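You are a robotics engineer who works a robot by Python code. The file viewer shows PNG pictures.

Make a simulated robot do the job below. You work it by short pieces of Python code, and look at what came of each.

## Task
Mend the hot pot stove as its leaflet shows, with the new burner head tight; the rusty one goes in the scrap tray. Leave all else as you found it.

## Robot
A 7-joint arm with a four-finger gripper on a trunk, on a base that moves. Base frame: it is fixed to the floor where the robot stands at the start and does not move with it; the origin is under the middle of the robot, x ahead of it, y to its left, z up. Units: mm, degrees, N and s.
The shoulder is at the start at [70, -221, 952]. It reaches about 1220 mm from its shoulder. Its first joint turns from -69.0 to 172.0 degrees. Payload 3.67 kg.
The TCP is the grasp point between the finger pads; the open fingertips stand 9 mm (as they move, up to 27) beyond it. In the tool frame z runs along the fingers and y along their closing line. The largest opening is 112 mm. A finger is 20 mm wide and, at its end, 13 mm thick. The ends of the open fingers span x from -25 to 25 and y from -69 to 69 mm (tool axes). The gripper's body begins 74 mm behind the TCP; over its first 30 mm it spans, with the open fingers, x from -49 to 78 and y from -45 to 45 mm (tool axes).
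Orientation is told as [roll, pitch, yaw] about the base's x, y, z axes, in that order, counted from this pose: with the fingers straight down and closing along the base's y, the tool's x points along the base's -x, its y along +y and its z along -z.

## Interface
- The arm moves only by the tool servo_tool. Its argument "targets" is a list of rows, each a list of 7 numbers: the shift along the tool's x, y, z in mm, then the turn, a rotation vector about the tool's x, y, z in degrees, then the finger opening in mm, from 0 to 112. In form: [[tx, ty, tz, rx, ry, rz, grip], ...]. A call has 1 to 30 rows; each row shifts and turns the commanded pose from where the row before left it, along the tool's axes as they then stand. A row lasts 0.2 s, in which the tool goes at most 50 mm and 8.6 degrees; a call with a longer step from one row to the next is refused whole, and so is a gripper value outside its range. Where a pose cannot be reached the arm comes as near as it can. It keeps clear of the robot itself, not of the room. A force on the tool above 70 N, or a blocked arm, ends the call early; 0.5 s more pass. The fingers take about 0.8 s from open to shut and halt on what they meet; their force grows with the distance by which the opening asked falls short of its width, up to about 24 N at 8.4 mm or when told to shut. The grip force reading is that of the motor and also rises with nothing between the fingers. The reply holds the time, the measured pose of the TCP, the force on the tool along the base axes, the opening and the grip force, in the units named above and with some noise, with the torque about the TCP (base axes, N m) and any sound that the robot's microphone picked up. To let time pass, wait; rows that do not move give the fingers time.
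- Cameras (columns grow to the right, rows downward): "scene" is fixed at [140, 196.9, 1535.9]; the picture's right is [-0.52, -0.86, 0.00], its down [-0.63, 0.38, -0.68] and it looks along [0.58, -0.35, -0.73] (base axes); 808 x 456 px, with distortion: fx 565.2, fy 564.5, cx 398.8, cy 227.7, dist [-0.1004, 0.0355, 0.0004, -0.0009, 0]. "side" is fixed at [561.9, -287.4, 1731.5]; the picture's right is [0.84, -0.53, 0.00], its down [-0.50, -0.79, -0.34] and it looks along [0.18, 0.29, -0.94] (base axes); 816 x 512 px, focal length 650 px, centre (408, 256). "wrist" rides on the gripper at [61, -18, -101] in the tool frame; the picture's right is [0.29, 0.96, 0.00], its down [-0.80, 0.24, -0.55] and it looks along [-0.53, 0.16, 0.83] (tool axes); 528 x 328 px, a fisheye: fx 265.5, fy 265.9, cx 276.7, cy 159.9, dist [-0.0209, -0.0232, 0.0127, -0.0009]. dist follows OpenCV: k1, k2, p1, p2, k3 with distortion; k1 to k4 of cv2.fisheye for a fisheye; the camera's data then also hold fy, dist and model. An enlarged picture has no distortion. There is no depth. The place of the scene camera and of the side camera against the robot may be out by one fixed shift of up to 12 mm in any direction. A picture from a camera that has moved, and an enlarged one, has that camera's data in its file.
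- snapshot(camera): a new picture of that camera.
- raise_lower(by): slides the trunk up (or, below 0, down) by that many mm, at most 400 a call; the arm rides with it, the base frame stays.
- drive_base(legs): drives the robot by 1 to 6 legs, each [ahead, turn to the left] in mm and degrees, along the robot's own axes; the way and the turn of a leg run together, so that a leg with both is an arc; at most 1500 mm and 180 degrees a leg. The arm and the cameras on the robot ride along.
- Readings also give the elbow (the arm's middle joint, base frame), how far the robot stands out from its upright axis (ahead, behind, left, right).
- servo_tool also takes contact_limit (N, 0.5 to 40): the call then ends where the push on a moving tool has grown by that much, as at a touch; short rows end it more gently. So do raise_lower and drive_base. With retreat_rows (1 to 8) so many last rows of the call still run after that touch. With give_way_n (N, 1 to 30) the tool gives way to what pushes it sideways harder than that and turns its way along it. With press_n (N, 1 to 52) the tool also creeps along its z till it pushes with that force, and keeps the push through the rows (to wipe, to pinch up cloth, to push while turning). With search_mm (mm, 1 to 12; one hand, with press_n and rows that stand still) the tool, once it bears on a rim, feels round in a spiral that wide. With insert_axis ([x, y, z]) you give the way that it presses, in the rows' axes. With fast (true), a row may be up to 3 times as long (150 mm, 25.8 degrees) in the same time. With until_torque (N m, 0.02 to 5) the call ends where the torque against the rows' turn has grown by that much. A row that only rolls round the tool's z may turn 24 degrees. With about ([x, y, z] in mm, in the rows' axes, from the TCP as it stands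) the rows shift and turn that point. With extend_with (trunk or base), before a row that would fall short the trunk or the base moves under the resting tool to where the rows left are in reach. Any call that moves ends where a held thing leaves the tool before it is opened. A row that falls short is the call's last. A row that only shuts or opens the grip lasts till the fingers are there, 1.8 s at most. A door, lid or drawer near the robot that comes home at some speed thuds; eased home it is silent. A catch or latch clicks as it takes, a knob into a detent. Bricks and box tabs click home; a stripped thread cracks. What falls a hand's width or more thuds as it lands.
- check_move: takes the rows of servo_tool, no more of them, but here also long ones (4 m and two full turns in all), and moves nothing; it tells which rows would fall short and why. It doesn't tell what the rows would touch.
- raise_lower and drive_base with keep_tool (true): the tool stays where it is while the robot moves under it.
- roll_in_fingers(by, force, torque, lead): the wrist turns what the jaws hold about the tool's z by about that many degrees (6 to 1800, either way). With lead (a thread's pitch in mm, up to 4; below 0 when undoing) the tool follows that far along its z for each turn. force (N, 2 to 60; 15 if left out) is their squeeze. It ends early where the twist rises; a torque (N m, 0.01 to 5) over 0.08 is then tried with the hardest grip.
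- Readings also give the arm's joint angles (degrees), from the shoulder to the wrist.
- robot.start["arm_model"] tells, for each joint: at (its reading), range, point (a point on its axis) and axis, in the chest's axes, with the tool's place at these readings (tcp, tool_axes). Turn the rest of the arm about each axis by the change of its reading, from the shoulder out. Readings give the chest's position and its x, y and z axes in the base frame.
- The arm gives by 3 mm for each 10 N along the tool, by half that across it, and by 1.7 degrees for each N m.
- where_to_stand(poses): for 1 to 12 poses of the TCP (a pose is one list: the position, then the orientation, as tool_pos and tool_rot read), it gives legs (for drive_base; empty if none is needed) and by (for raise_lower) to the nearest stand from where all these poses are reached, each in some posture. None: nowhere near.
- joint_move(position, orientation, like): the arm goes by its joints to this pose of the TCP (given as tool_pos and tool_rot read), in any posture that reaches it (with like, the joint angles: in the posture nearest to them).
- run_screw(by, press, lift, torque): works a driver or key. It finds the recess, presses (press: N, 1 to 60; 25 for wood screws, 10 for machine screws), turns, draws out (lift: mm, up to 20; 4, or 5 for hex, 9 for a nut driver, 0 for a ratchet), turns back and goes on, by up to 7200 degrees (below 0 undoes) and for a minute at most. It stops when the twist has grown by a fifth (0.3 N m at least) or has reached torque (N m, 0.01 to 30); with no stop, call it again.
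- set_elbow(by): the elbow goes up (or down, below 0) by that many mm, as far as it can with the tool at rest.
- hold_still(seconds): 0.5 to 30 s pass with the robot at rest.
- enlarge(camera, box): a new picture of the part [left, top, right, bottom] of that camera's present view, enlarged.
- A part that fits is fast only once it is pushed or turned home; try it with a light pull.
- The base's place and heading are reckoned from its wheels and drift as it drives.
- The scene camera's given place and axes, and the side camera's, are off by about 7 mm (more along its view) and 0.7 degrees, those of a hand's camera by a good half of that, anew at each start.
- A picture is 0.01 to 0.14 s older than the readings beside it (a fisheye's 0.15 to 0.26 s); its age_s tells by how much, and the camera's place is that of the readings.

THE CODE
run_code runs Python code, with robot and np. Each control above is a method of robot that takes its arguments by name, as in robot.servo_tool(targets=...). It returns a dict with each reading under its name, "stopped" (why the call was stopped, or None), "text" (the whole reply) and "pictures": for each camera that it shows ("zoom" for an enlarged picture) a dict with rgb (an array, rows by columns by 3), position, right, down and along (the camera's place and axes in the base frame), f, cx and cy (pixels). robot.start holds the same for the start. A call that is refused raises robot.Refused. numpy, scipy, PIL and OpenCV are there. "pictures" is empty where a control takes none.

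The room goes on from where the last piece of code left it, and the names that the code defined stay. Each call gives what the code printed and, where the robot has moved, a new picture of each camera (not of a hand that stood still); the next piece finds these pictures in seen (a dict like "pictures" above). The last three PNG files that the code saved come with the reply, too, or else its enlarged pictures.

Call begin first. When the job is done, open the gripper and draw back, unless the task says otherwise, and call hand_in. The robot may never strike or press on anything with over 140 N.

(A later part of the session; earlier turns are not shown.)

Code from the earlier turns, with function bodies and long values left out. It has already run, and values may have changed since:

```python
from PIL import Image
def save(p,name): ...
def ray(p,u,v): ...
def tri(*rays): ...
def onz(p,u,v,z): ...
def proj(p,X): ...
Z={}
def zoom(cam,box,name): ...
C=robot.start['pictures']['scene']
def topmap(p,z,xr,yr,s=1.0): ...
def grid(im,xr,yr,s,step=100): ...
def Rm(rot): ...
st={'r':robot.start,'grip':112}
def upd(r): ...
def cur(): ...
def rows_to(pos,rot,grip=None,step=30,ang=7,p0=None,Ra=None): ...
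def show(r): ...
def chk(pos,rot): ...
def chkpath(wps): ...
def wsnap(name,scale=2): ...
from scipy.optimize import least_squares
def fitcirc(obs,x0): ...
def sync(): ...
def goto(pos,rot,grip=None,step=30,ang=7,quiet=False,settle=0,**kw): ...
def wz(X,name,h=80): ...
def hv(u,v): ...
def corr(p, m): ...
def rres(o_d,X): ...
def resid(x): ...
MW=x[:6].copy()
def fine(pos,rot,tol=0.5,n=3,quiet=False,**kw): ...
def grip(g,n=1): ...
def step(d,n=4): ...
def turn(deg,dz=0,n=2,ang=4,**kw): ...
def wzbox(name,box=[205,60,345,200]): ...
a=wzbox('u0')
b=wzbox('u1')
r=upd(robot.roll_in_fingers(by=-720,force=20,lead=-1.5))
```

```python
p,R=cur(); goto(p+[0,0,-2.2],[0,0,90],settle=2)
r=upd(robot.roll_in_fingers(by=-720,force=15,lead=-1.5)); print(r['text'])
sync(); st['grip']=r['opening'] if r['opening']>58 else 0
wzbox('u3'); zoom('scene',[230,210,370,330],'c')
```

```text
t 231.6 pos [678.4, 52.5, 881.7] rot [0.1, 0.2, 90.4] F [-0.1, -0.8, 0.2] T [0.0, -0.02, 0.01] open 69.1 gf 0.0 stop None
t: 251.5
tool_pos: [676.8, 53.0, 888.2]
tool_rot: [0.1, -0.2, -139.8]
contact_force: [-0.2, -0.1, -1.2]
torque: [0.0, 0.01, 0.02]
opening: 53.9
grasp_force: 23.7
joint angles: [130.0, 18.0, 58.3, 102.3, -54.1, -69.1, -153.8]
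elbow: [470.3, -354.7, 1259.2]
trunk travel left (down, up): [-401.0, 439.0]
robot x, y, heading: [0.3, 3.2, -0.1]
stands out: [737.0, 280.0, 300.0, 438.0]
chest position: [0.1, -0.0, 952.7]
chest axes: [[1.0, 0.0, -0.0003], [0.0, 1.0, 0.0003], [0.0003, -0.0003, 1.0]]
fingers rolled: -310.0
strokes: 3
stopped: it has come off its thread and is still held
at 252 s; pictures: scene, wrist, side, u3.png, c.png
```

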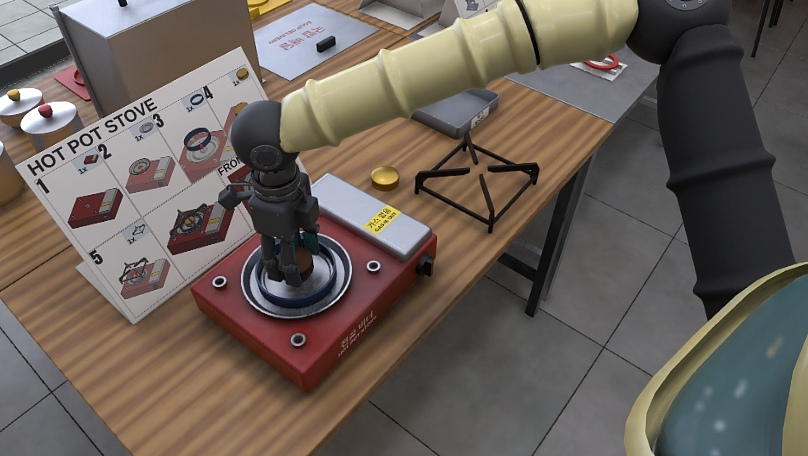

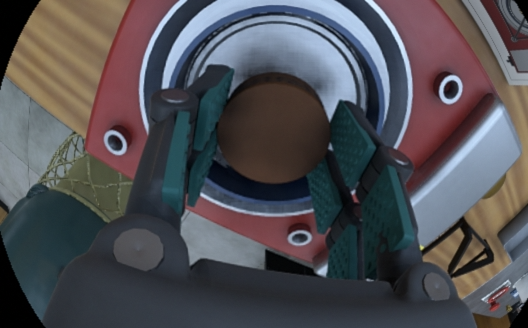

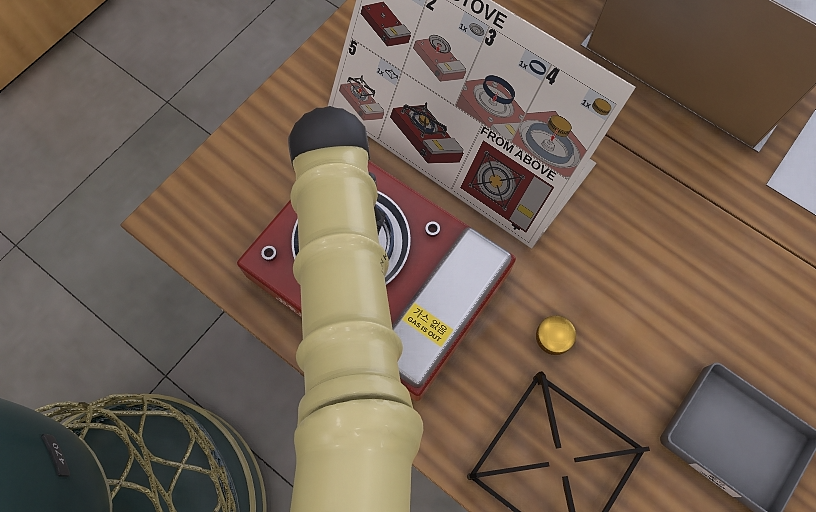

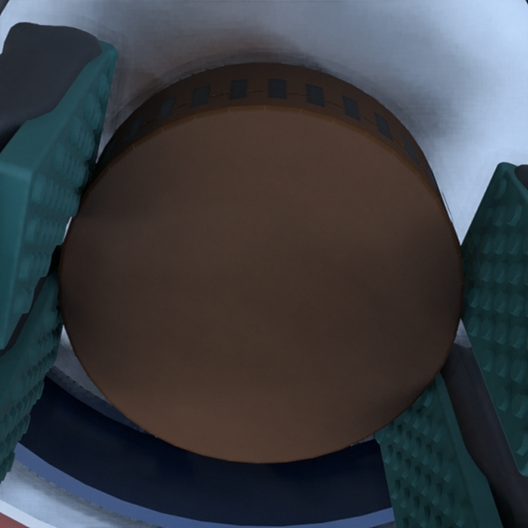

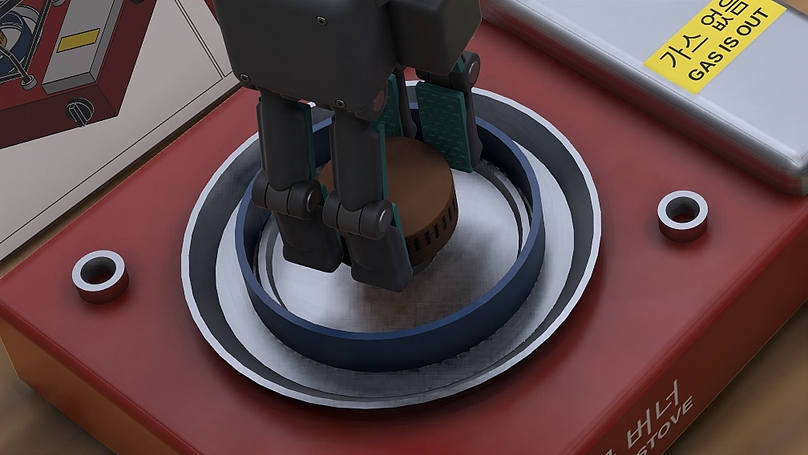

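```python
OFF=cur()
st['grip']=0
p,R=cur(); r=goto(p+[0,0,15],R,step=2,contact_limit=5)
if not r['stopped']:
    r=goto(p+[0,0,70],R,step=10)
    goto(p+[0,0,70],[0,0,130]); goto(p+[0,0,70],[0,0,50])
    cs=[onz(C,u,v,790) for u,v in [(409,105),(452,75),(499,95),(459,128)]]; print(np.array(cs),np.mean(cs,0))
    TR=np.mean(cs,0)[:2]
    chkpath([([790,-230,955],[0,0,30]),([*TR,930],[0,0,20]),([*TR,800],[0,0,20])])
zoom('scene',[230,210,370,330],'c')
```

```text
t 253.5 pos [679.2, 53.2, 904.2] rot [0.1, -0.2, -139.8] F [0.5, 0.1, -1.5] T [-0.01, 0.0, 0.01] open 53.9 gf 24.1 stop None
t 255.1 pos [678.7, 51.6, 959.7] rot [0.1, -0.2, -139.8] F [0.8, -0.3, 0.0] T [0.0, -0.03, -0.01] open 53.9 gf 23.7 stop None
t 258.1 pos [678.0, 52.2, 959.5] rot [0.0, -0.1, 130.3] F [-0.2, -0.2, -2.2] T [0.01, -0.02, 0.0] open 53.9 gf 23.8 stop None
t 260.9 pos [678.6, 51.9, 958.3] rot [0.1, -0.2, 49.9] F [0.0, -0.2, -0.6] T [-0.03, -0.02, 0.01] open 53.9 gf 24.2 stop None
[[1042.88 -372.81  790.  ]
 [1096.29 -528.44  790.  ]
 [ 970.63 -573.98  790.  ]
 [ 915.01 -420.64  790.  ]] [1006.2  -473.97  790.  ]
10 every row is in reach
at 261 s; pictures: scene, wrist, side, c.png
```

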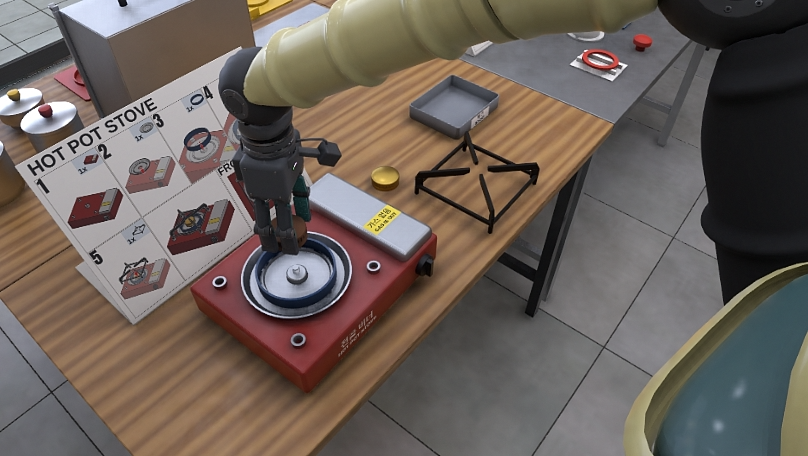

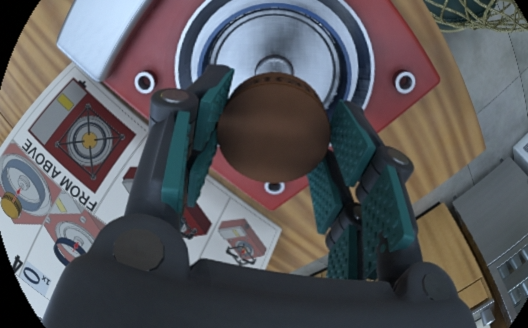

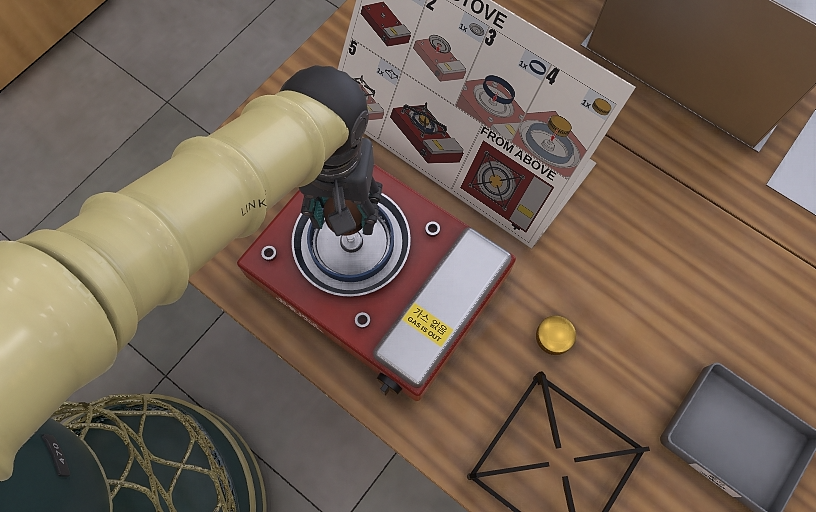

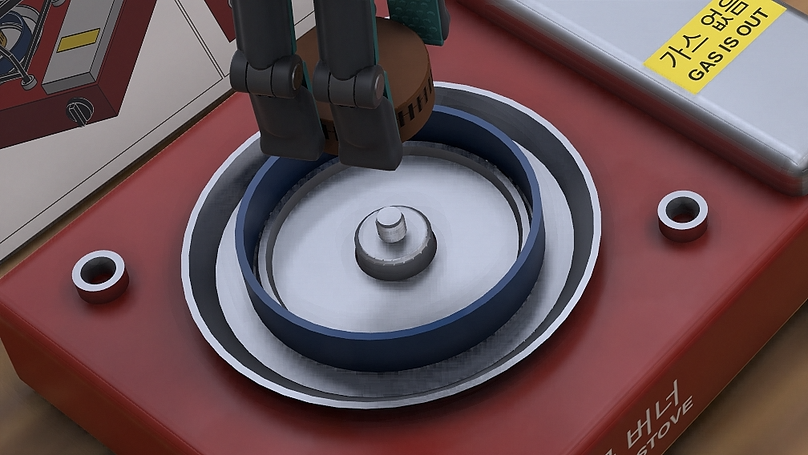

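```python
TR=np.array([1002.,-472])
goto([790,-230,955],[0,0,30]); goto([*TR,930],[0,0,20]); goto([*TR,850],[0,0,20],step=20,settle=2)
wsnap('w9'); zoom('scene',[390,30,530,150],'c')
```

```text
t 263.5 pos [793.3, -230.2, 955.0] rot [0.2, -0.3, 30.0] F [0.3, -0.1, -1.7] T [0.01, 0.0, 0.0] open 53.9 gf 23.8 stop None
t 266.2 pos [1003.0, -471.0, 930.8] rot [-0.2, -0.1, 20.0] F [0.6, -0.3, -0.6] T [-0.02, -0.03, -0.02] open 53.9 gf 23.5 stop None
t 267.9 pos [1004.8, -472.2, 847.9] rot [-0.1, -0.1, 20.1] F [-0.2, 0.1, -1.2] T [0.0, 0.0, 0.02] open 53.9 gf 23.8 stop None
at 268 s; pictures: scene, wrist, side, w9.png, c.png
```

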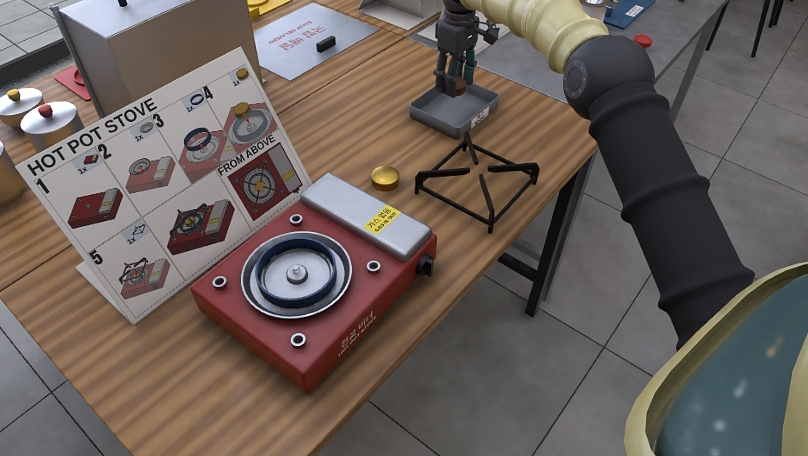

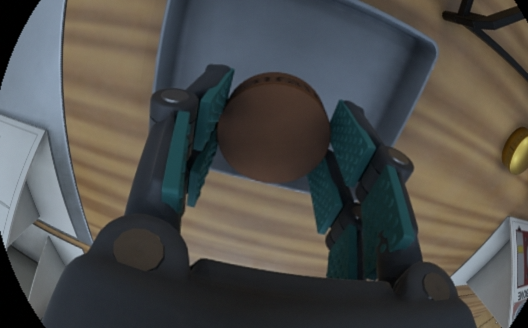

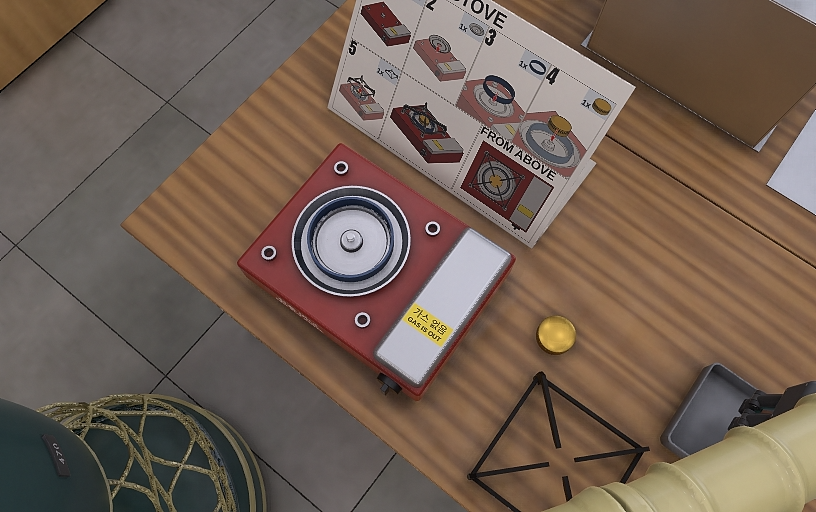

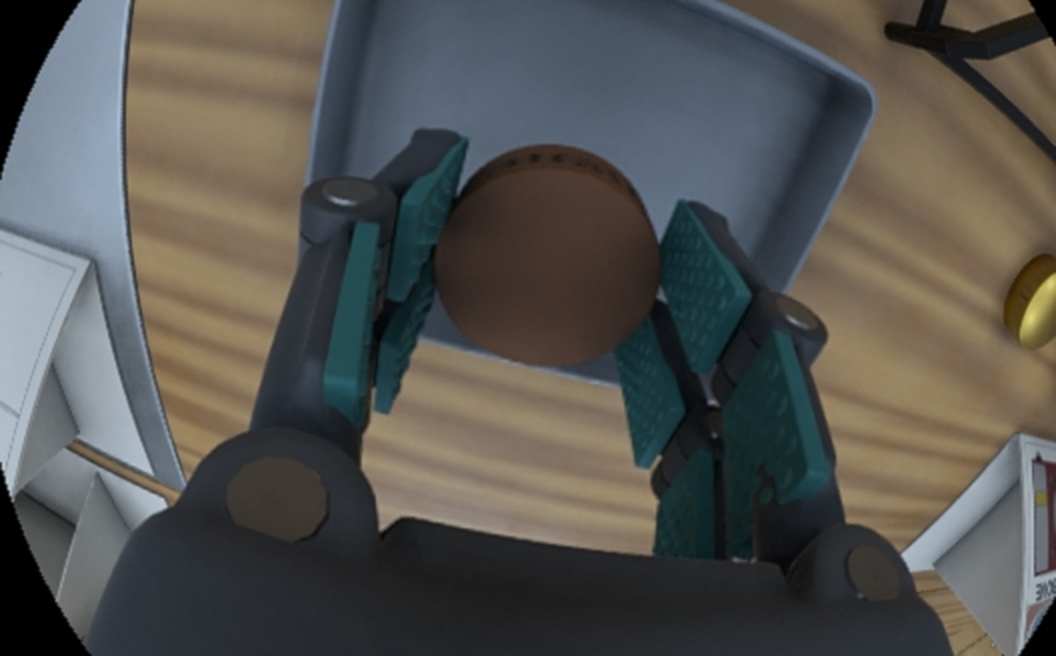

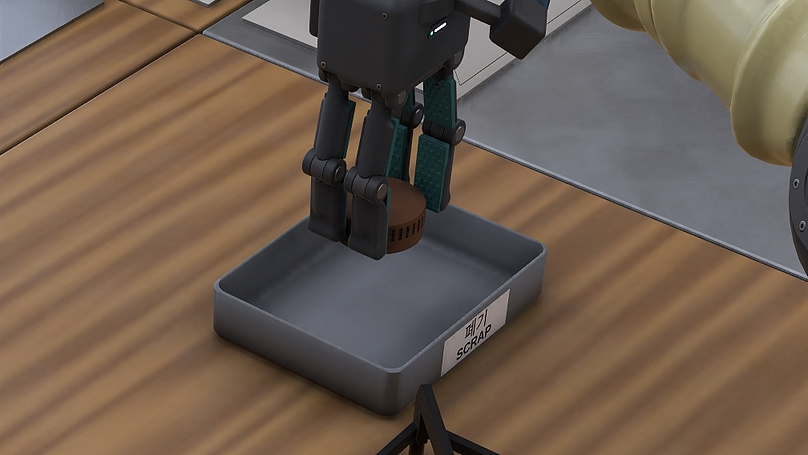

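```python
goto([*TR,812],[0,0,20],step=10)
r=goto([*TR,775],[0,0,20],step=2,contact_limit=3)
r=step([0,0,-1],3)
zoom('scene',[390,30,530,150],'c')
```

```text
t 269.2 pos [1004.4, -471.9, 811.3] rot [-0.1, -0.1, 20.0] F [-0.7, -0.6, -1.4] T [0.0, 0.04, -0.01] open 53.9 gf 23.4 stop None
t 271.7 pos [1004.7, -472.9, 795.9] rot [-0.2, -0.1, 20.1] F [-0.3, 0.8, -0.1] T [0.0, -0.01, -0.01] open 53.9 gf 23.9 stop stopped in row 10: the force on the tool changed by as much as was asked; the commanded pose now lies on the row's line, as far along as the tool got
pos [1004.9, -472.7, 796.8] rot [-0.3, -0.1, 20.0] Fmean [-0.58, -0.16, 1.21] T [-0.09, -0.01, 0.01] open 53.9
at 273 s; pictures: scene, wrist, side, c.png
```

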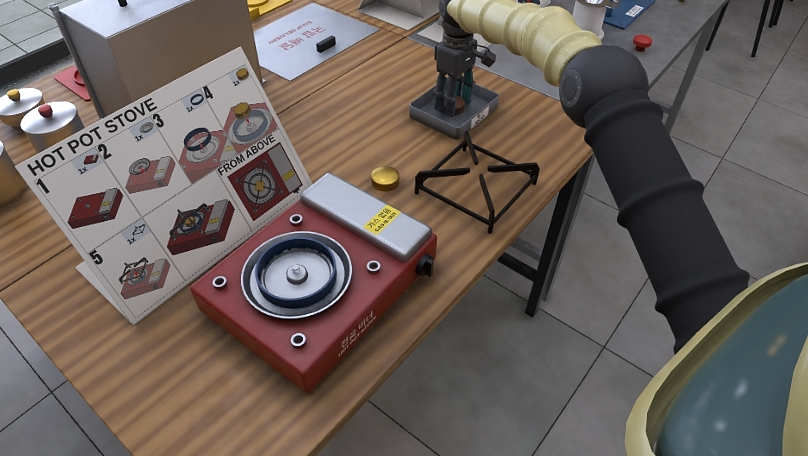

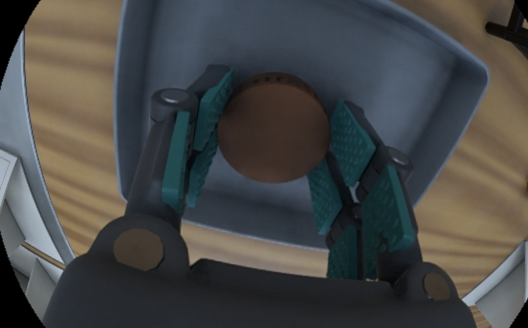

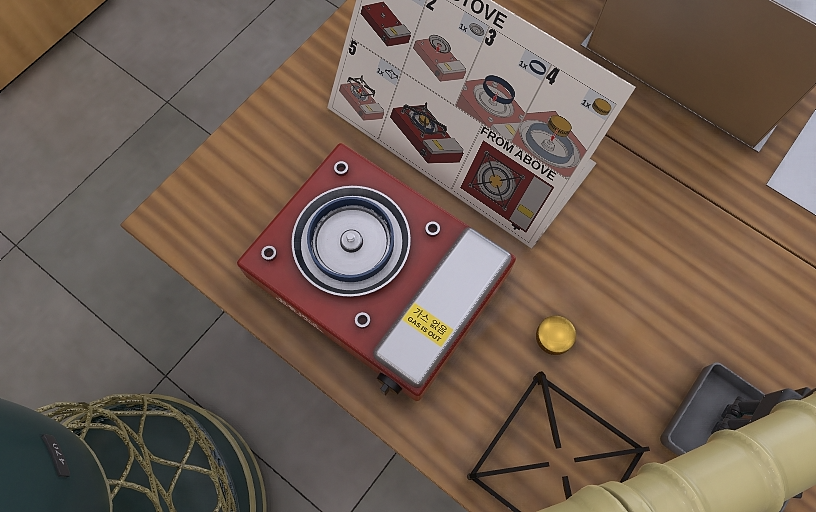

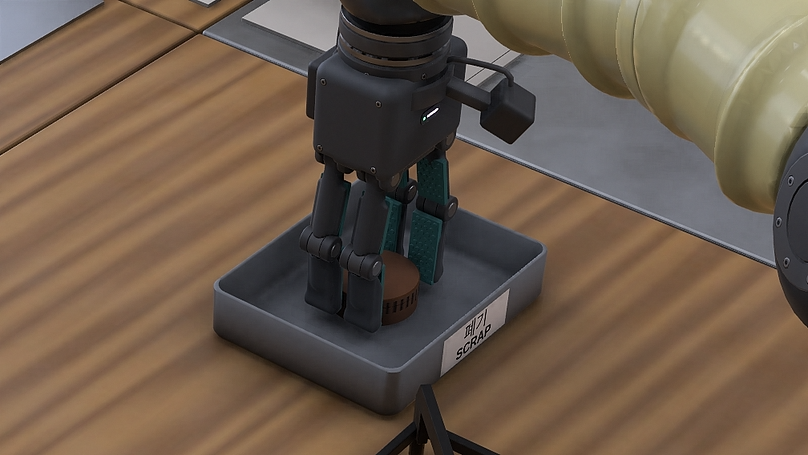

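```python
grip(52,1); grip(70,2); sync()
p,R=cur(); goto([p[0],p[1],860],[0,0,20],step=12); wsnap('w9')
goto([p[0],p[1],930],[0,0,20])
goto([790,-230,950],[0,0,30])
CEN=np.array([678.,52.5])
goto([*CEN,940],[0,0,21]); goto([*CEN,900],[0,0,21],settle=3); wz([*CEN,855],'m1',40)
goto([*CEN,900],[0,0,111],settle=3); wz([*CEN,855],'m2',40)
goto([*CEN,900],[0,0,66],settle=3); wz([*CEN,855],'m3',40)
```

```text
t 273.3 pos [1004.5, -471.8, 796.0] rot [0.0, -0.2, 20.0] F [1.3, -0.4, 0.4] T [0.02, -0.01, 0.05] open 53.9 gf 5.4 stop None
t 274.1 pos [1004.1, -471.6, 794.7] rot [0.1, -0.2, 20.0] F [-1.1, 0.9, -0.4] T [-0.02, 0.02, 0.01] open 69.5 gf 0.1 stop None
t 275.8 pos [1003.7, -472.8, 860.7] rot [0.1, -0.2, 20.0] F [0.5, 0.3, 0.2] T [0.0, -0.04, 0.0] open 69.5 gf 0.1 stop None
t 277.2 pos [1003.1, -471.2, 932.1] rot [0.1, -0.2, 20.0] F [-0.3, 0.1, 0.2] T [-0.03, -0.01, -0.01] open 69.5 gf 0.1 stop None
t 280.0 pos [790.9, -230.5, 951.9] rot [-0.3, 0.0, 29.9] F [0.3, 0.6, 0.1] T [-0.01, 0.02, 0.01] open 69.5 gf 0.1 stop None
t 283.4 pos [677.2, 52.8, 940.1] rot [0.0, 0.3, 21.3] F [-0.3, -0.6, 0.4] T [-0.01, 0.05, -0.01] open 69.5 gf 0.1 stop None
t 284.4 pos [677.6, 54.5, 900.7] rot [0.0, 0.3, 21.3] F [-0.3, -0.8, 0.3] T [0.03, -0.01, 0.0] open 69.5 gf 0.2 stop None
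t 287.7 pos [677.0, 52.9, 901.0] rot [-0.2, 0.0, 111.0] F [-0.4, 1.0, -0.1] T [0.01, 0.02, -0.01] open 69.5 gf 0.1 stop None
t 289.8 pos [678.4, 53.5, 901.5] rot [0.1, 0.2, 66.2] F [0.9, -0.5, 0.4] T [0.03, 0.02, 0.0] open 69.5 gf 0.0 stop None
at 290 s; pictures: scene, wrist, side, m1.png, m2.png, m3.png
```

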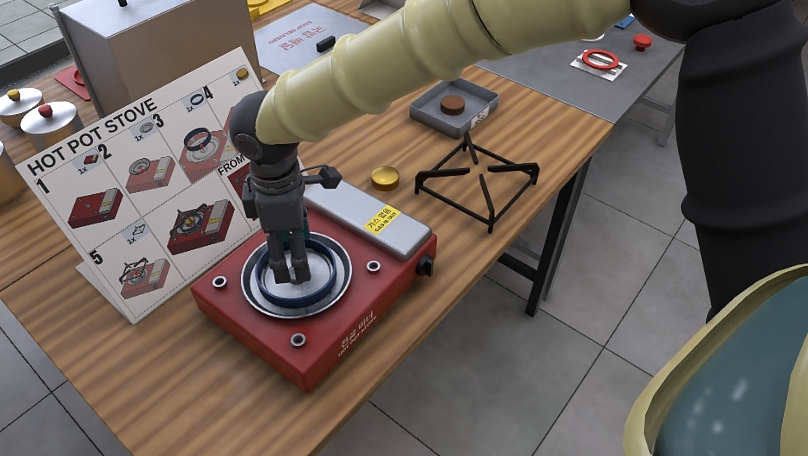

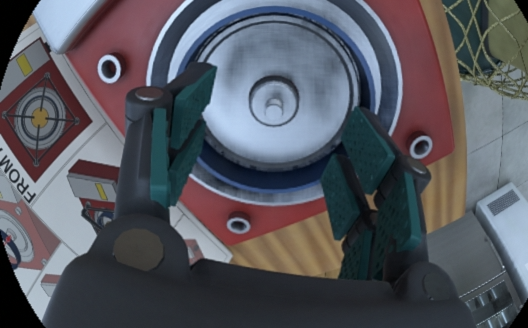

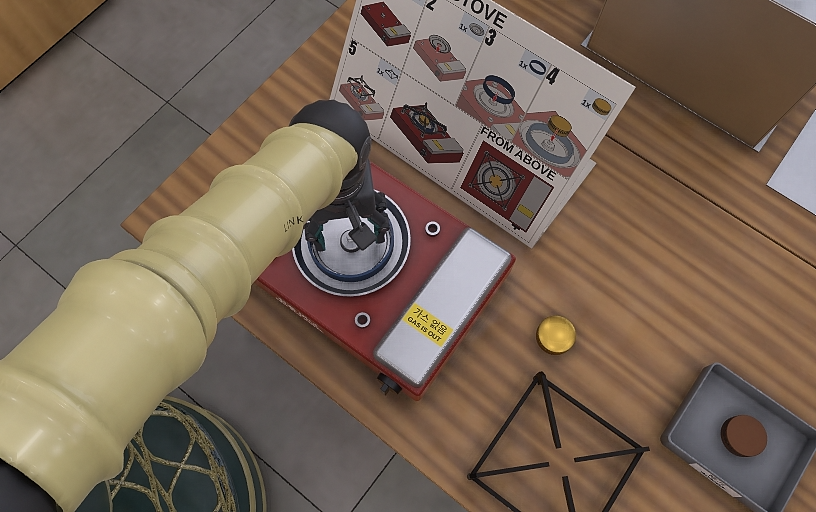

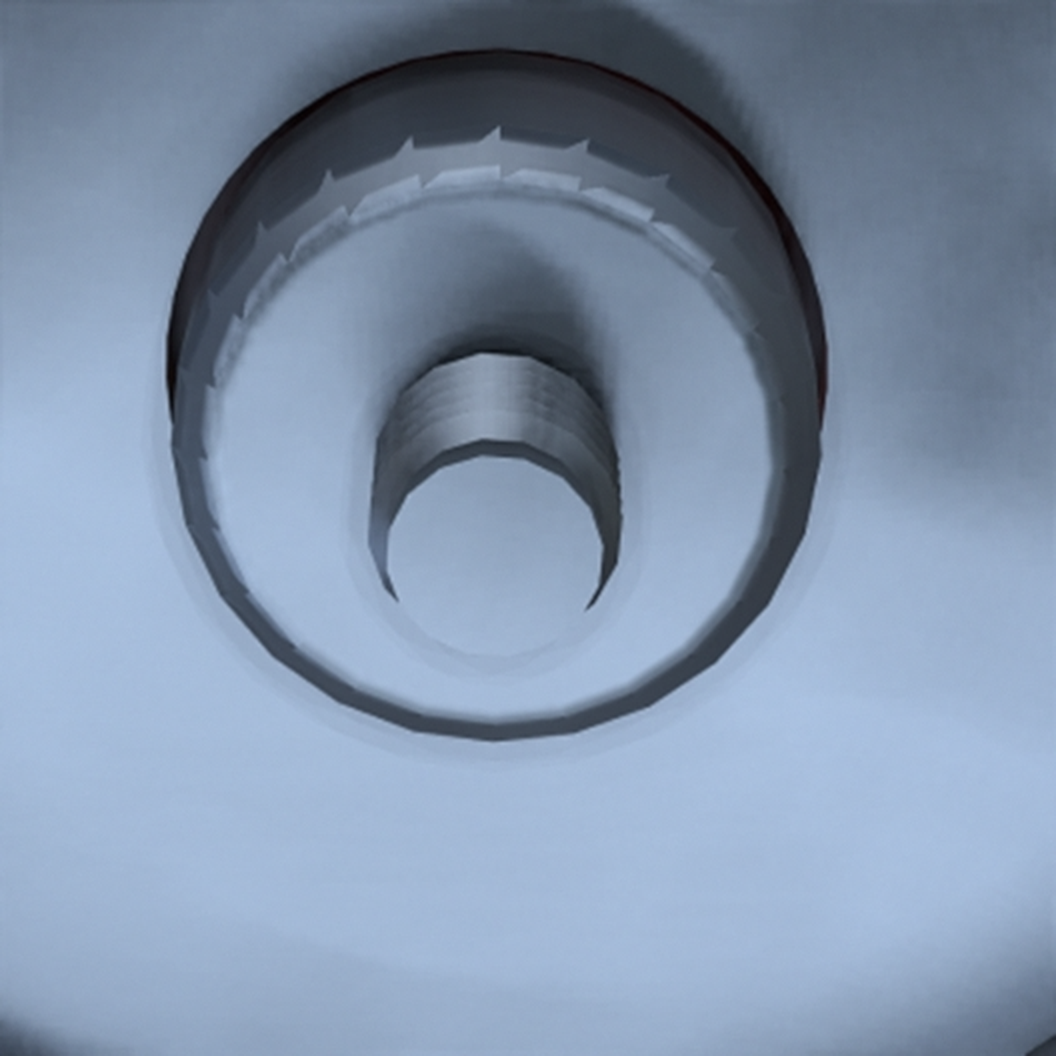

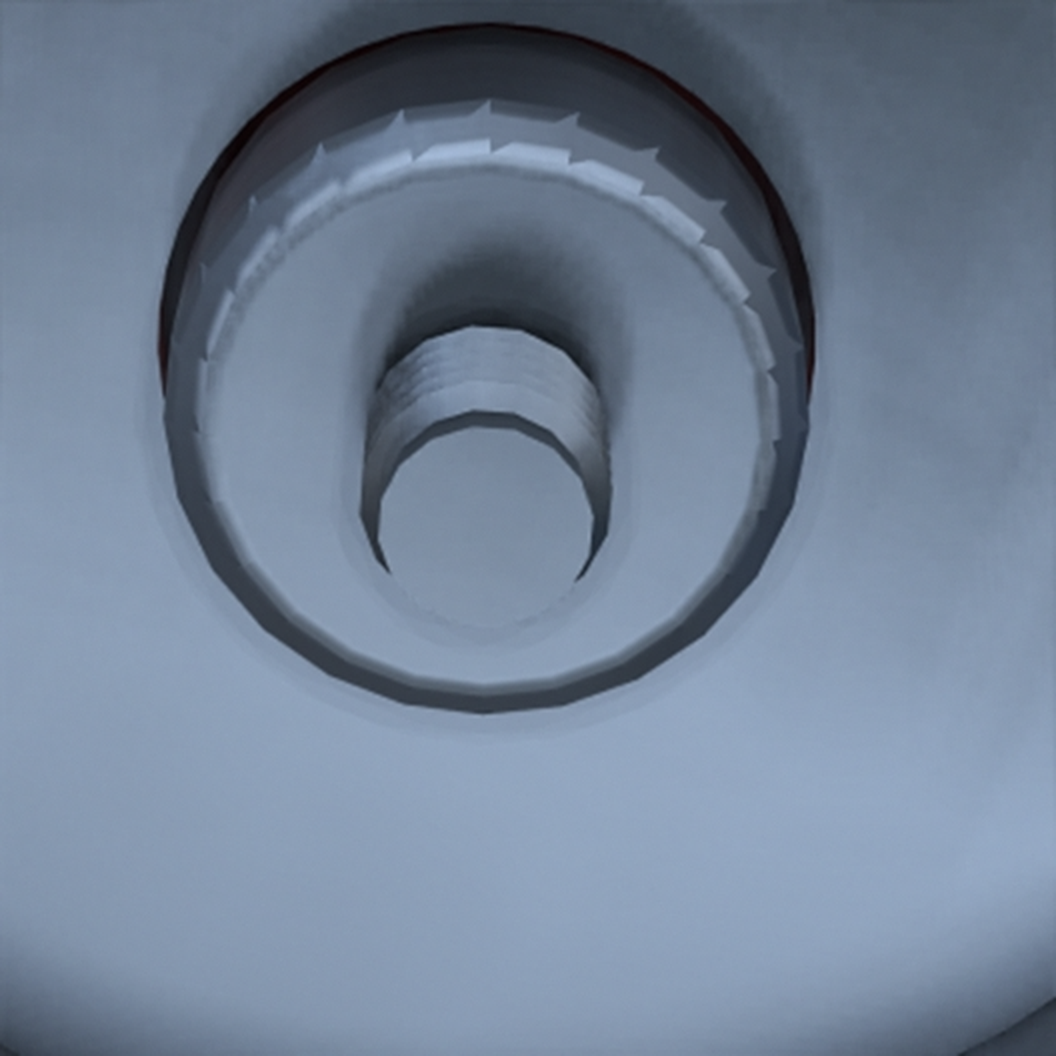

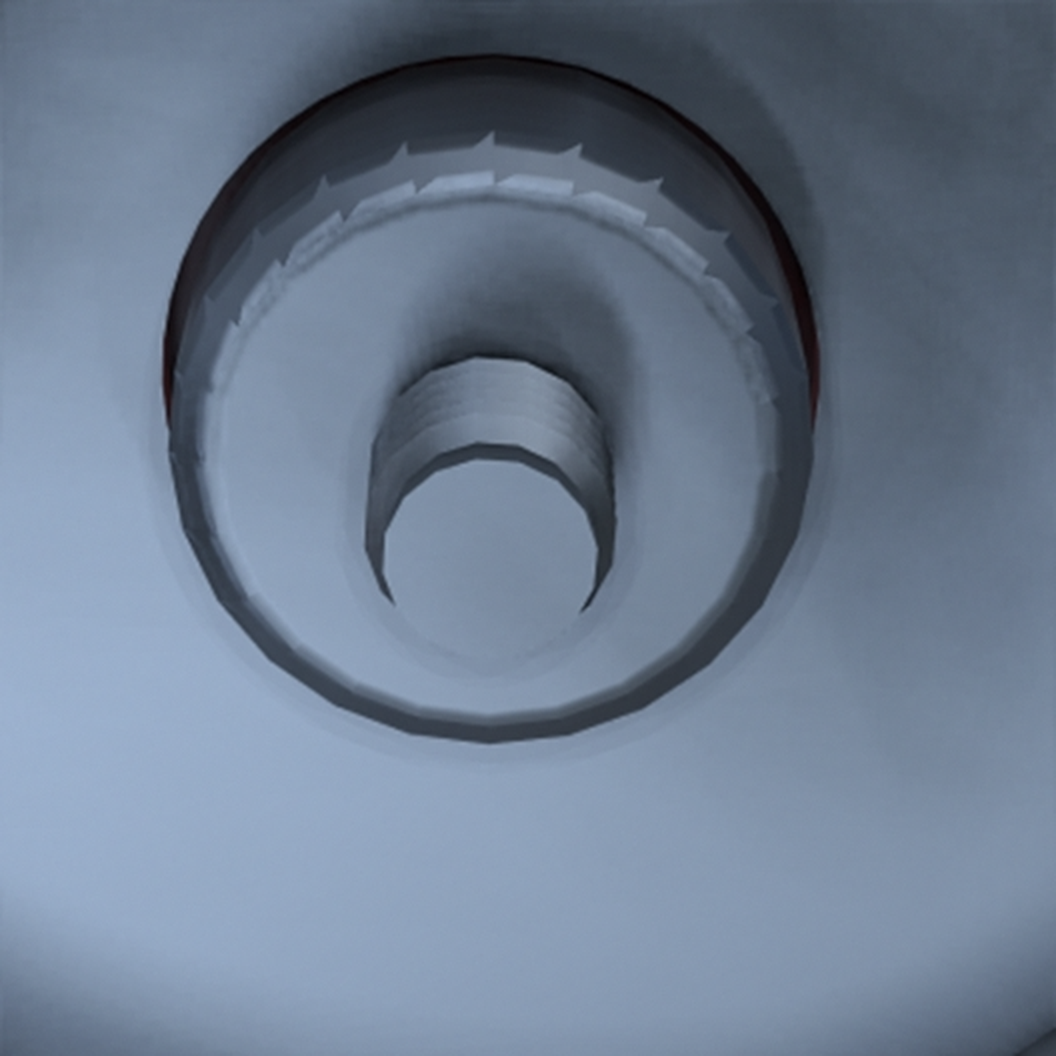

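```python
ob=[('m1',(495,555)),('m2',(486,526)),('m3',(491,559))]
print(tri(*[ray(corr(Z[n],MW),*hv(*uv)) for n,uv in ob]))
for n,uv in ob: print([onz(corr(Z[n],MW),*hv(*uv),z) for z in (857,860)])
# the gripped head as a check of the camera: centre of its top in u0 (gripped at 679.1,53.2)
q=corr(Z['u0'],MW); P=np.array([onz(q,u,v,867)[:2] for u,v in [(56,285),(468,290),(262,107),(262,470),(110,410),(415,412)]])
print(least_squares(lambda c:np.hypot(*(P-c[:2]).T)-c[2],[679,53,28]).x)
NH=np.array([869.8,-212.3])
goto([*CEN,945],[0,0,66]); goto([800,-190,945],[0,0,66]); goto([*NH,900],[0,0,66]); goto([*NH,825],[0,0,66],step=15,settle=3)
wz([*NH,785],'n4',70); wsnap('w9')
```

```text
(array([678.12,  52.6 , 858.72]), [0.6, 0.9, 0.5])
[array([679.1 ,  53.64, 857.  ]), array([678.01,  52.86, 860.  ])]
[array([677.93,  52.25, 857.  ]), array([678.69,  51.19, 860.  ])]
[array([677.84,  53.69, 857.  ]), array([677.62,  52.39, 860.  ])]
[678.62  54.34  27.91]
t 290.6 pos [678.5, 52.2, 945.9] rot [0.1, -0.1, 66.2] F [0.4, 0.0, -0.5] T [-0.02, -0.03, 0.01] open 69.5 gf 0.1 stop None
t 293.1 pos [799.6, -190.1, 946.9] rot [0.2, -0.1, 66.2] F [0.4, 0.8, -0.7] T [0.01, 0.02, 0.0] open 69.5 gf 0.0 stop None
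t 294.1 pos [869.2, -213.0, 900.9] rot [0.3, 0.0, 66.3] F [-1.0, 0.2, -0.5] T [-0.01, -0.01, 0.01] open 69.5 gf 0.1 stop None
t 295.7 pos [869.7, -212.4, 825.5] rot [0.2, 0.0, 66.2] F [-0.1, 0.0, -0.6] T [0.02, 0.0, 0.01] open 69.5 gf 0.1 stop None
at 296 s; pictures: scene, wrist, side, n4.png, w9.png
```

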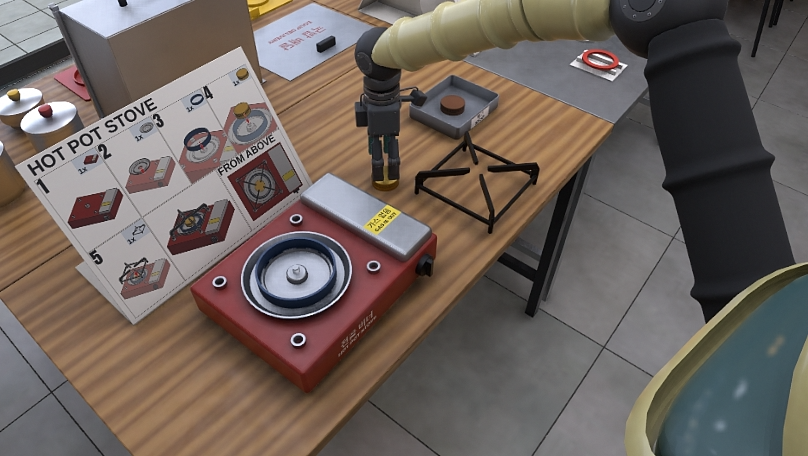

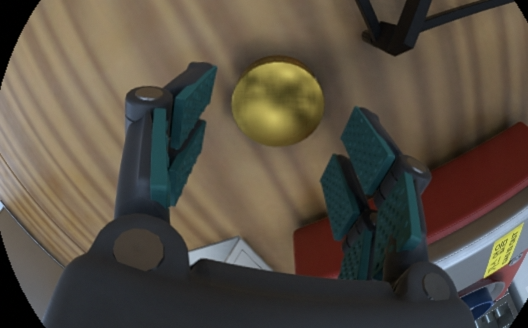

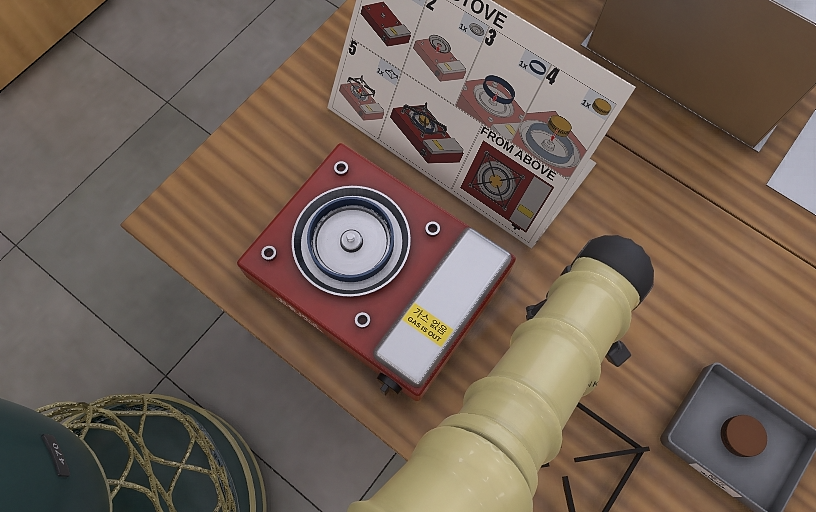

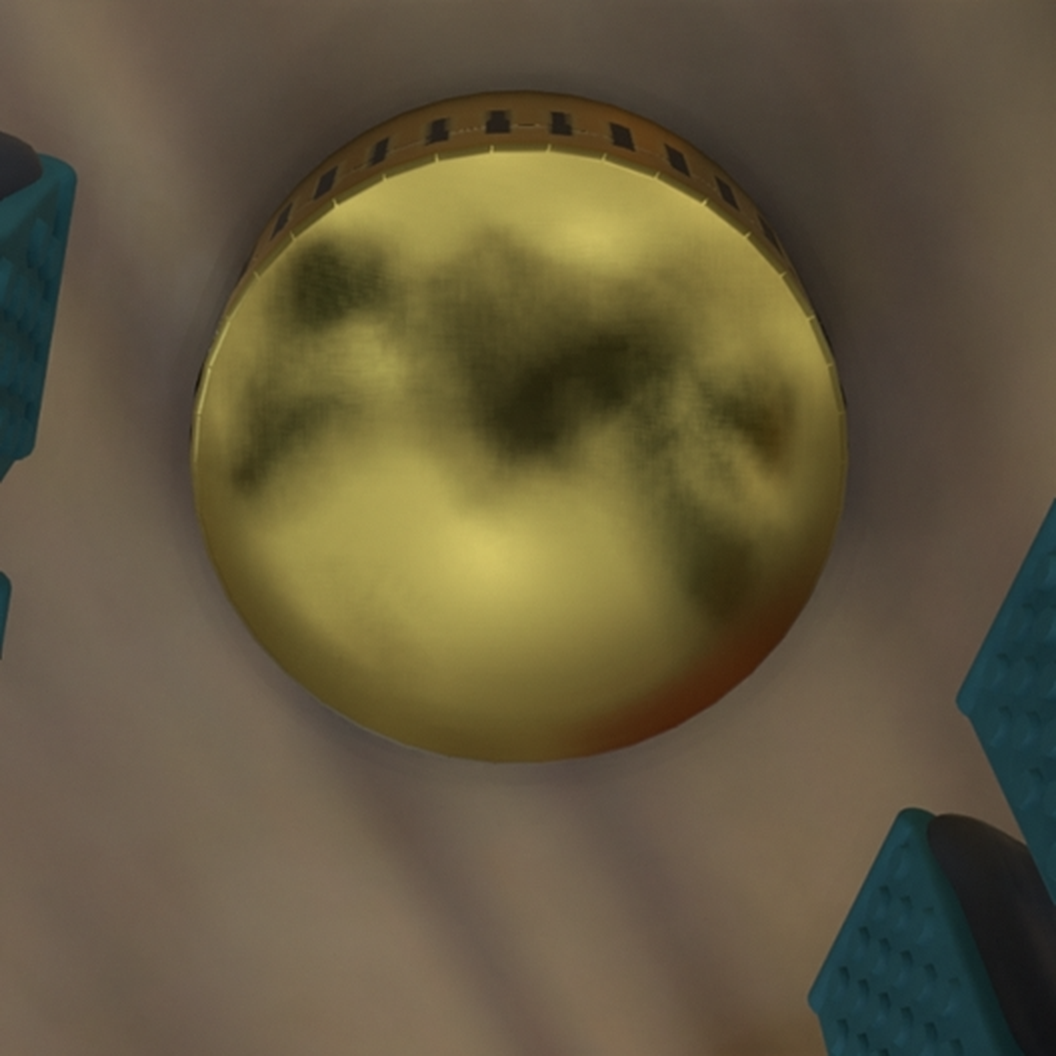

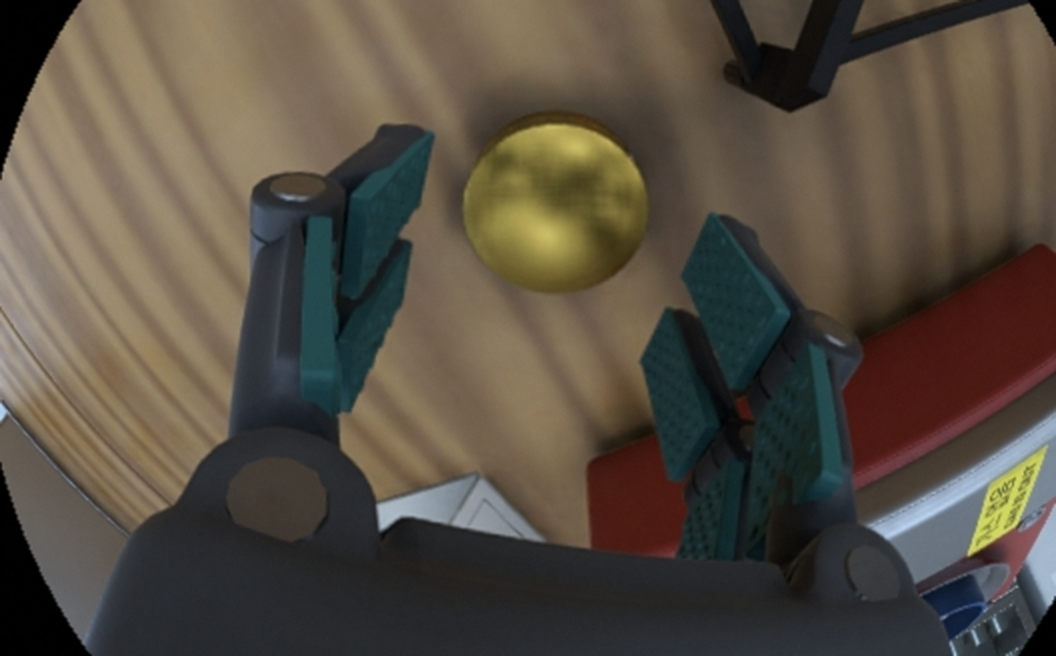

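```python
def fitR(p,uvs,z0,R=27.9):
    q=corr(p,MW)
    def res(c): return [np.hypot(*(onz(q,u,v,c[2])[:2]-c[:2]))-R for u,v in uvs]
    c0=onz(q,*np.mean(uvs,0),z0); s=least_squares(res,c0); return s.x,s.fun
c,e=fitR(Z['n4'],[hv(191,460),hv(848,455),hv(520,146),hv(520,763),hv(290,236),hv(750,233),hv(290,677),hv(750,675)],783); print(c,e)
print(fitR(Z['u0'],[(56,285),(468,290),(262,107),(262,470),(110,410),(415,412)],867))
```

```text
[ 868.27 -214.96  780.03] [ 0.12  0.07 -0.09 -0.17 -0.1   0.06  0.09  0.02]
(array([678.6 ,  54.31, 867.06]), array([-0.02, -0.03,  0.02, -0.02,  0.02,  0.04]))
at 296 s; pictures: none, as the robot has not moved
```

```python
NH=np.array([869.1,-215.6])
sync(); goto([*NH,812],[0,0,66],step=5)
r=goto([*NH,791.5],[0,0,66],step=3,contact_limit=3,settle=2)
grip(60,1); grip(53,2); grip(0,2)
r=upd(robot.hold_still(seconds=0.6)); show(r); print(r['mean force']); NG=cur()
wzbox('u4'); zoom('scene',[330,130,450,220],'c')
```

```text
t 296.8 pos [869.3, -216.3, 813.6] rot [-0.3, 0.2, 65.7] F [0.3, 0.7, -0.4] T [0.01, 0.01, 0.04] open 69.5 gf 0.0 stop None
t 298.8 pos [869.9, -216.0, 790.6] rot [-0.3, 0.2, 65.7] F [0.5, -0.9, 0.4] T [-0.02, 0.01, -0.02] open 69.5 gf 0.0 stop None
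t 299.3 pos [869.9, -215.7, 792.2] rot [-0.3, 0.2, 65.7] F [0.2, -0.1, 0.3] T [-0.02, -0.01, -0.02] open 59.4 gf 0.0 stop None
t 300.1 pos [871.0, -216.3, 791.7] rot [-0.3, 0.2, 65.7] F [0.6, -0.2, -0.6] T [0.0, 0.05, -0.03] open 54.5 gf 4.3 stop None
t 301.1 pos [871.4, -216.8, 791.8] rot [-0.2, 0.2, 65.7] F [0.6, 0.0, 0.2] T [-0.02, -0.01, -0.01] open 54.4 gf 22.6 stop None
t 301.7 pos [871.4, -216.7, 791.8] rot [-0.2, 0.2, 65.7] F [0.3, -0.5, 0.2] T [-0.01, -0.01, 0.02] open 54.4 gf 22.6 stop None
[0.55, -0.09, -0.12]
at 302 s; pictures: scene, wrist, side, u4.png, c.png
```

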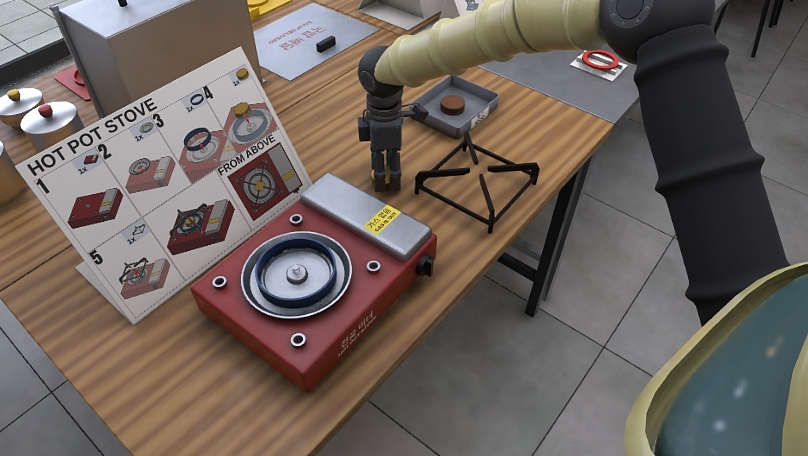

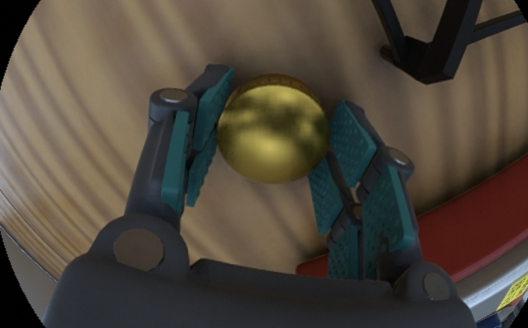

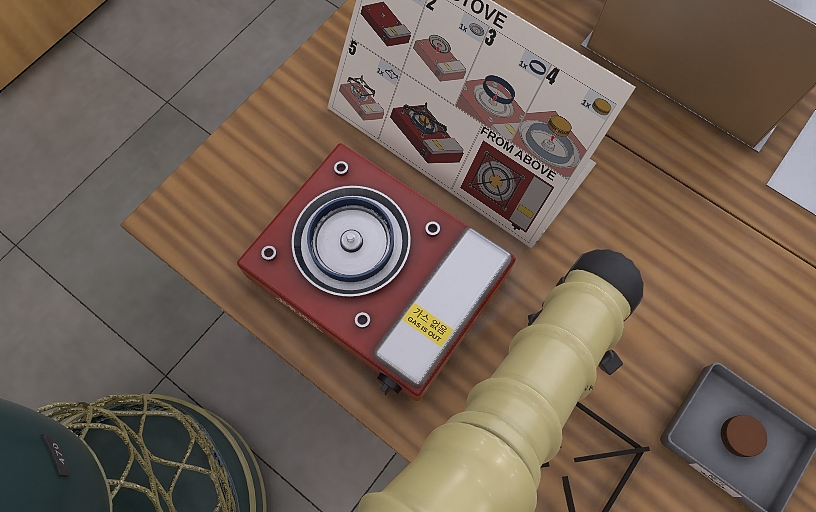

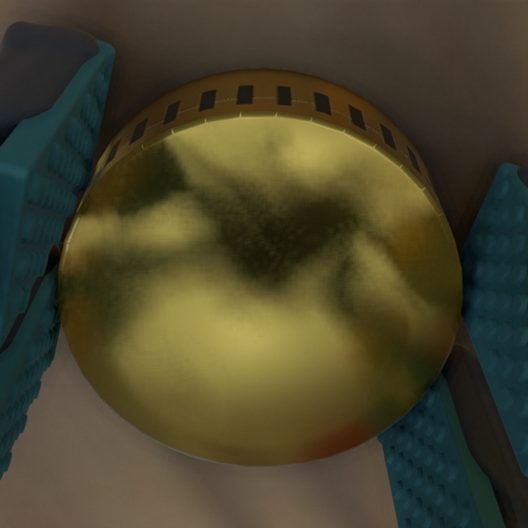

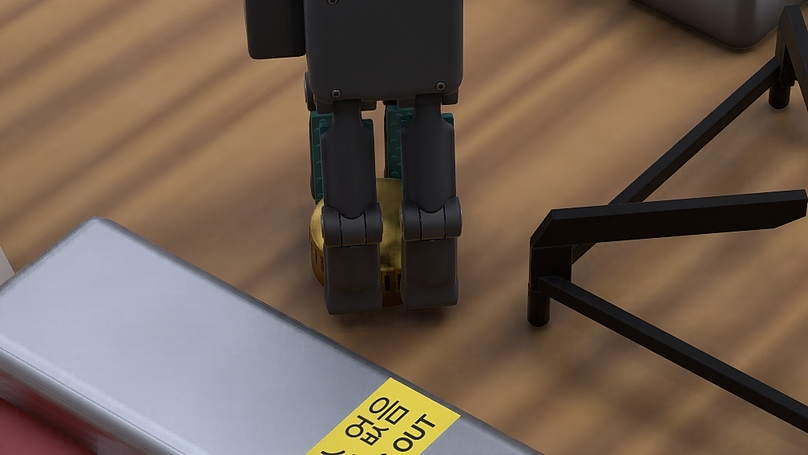

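```python
def big(name,out,gain=1.5):
    Image.fromarray(np.clip(Z[name]['rgb']*gain,0,255).astype(np.uint8)).resize((1056,1056),Image.LANCZOS).save(out)
big('u4','a.png'); big('u0','b.png',2.2)
```

```text
at 302 s; pictures: a.png, b.png
```

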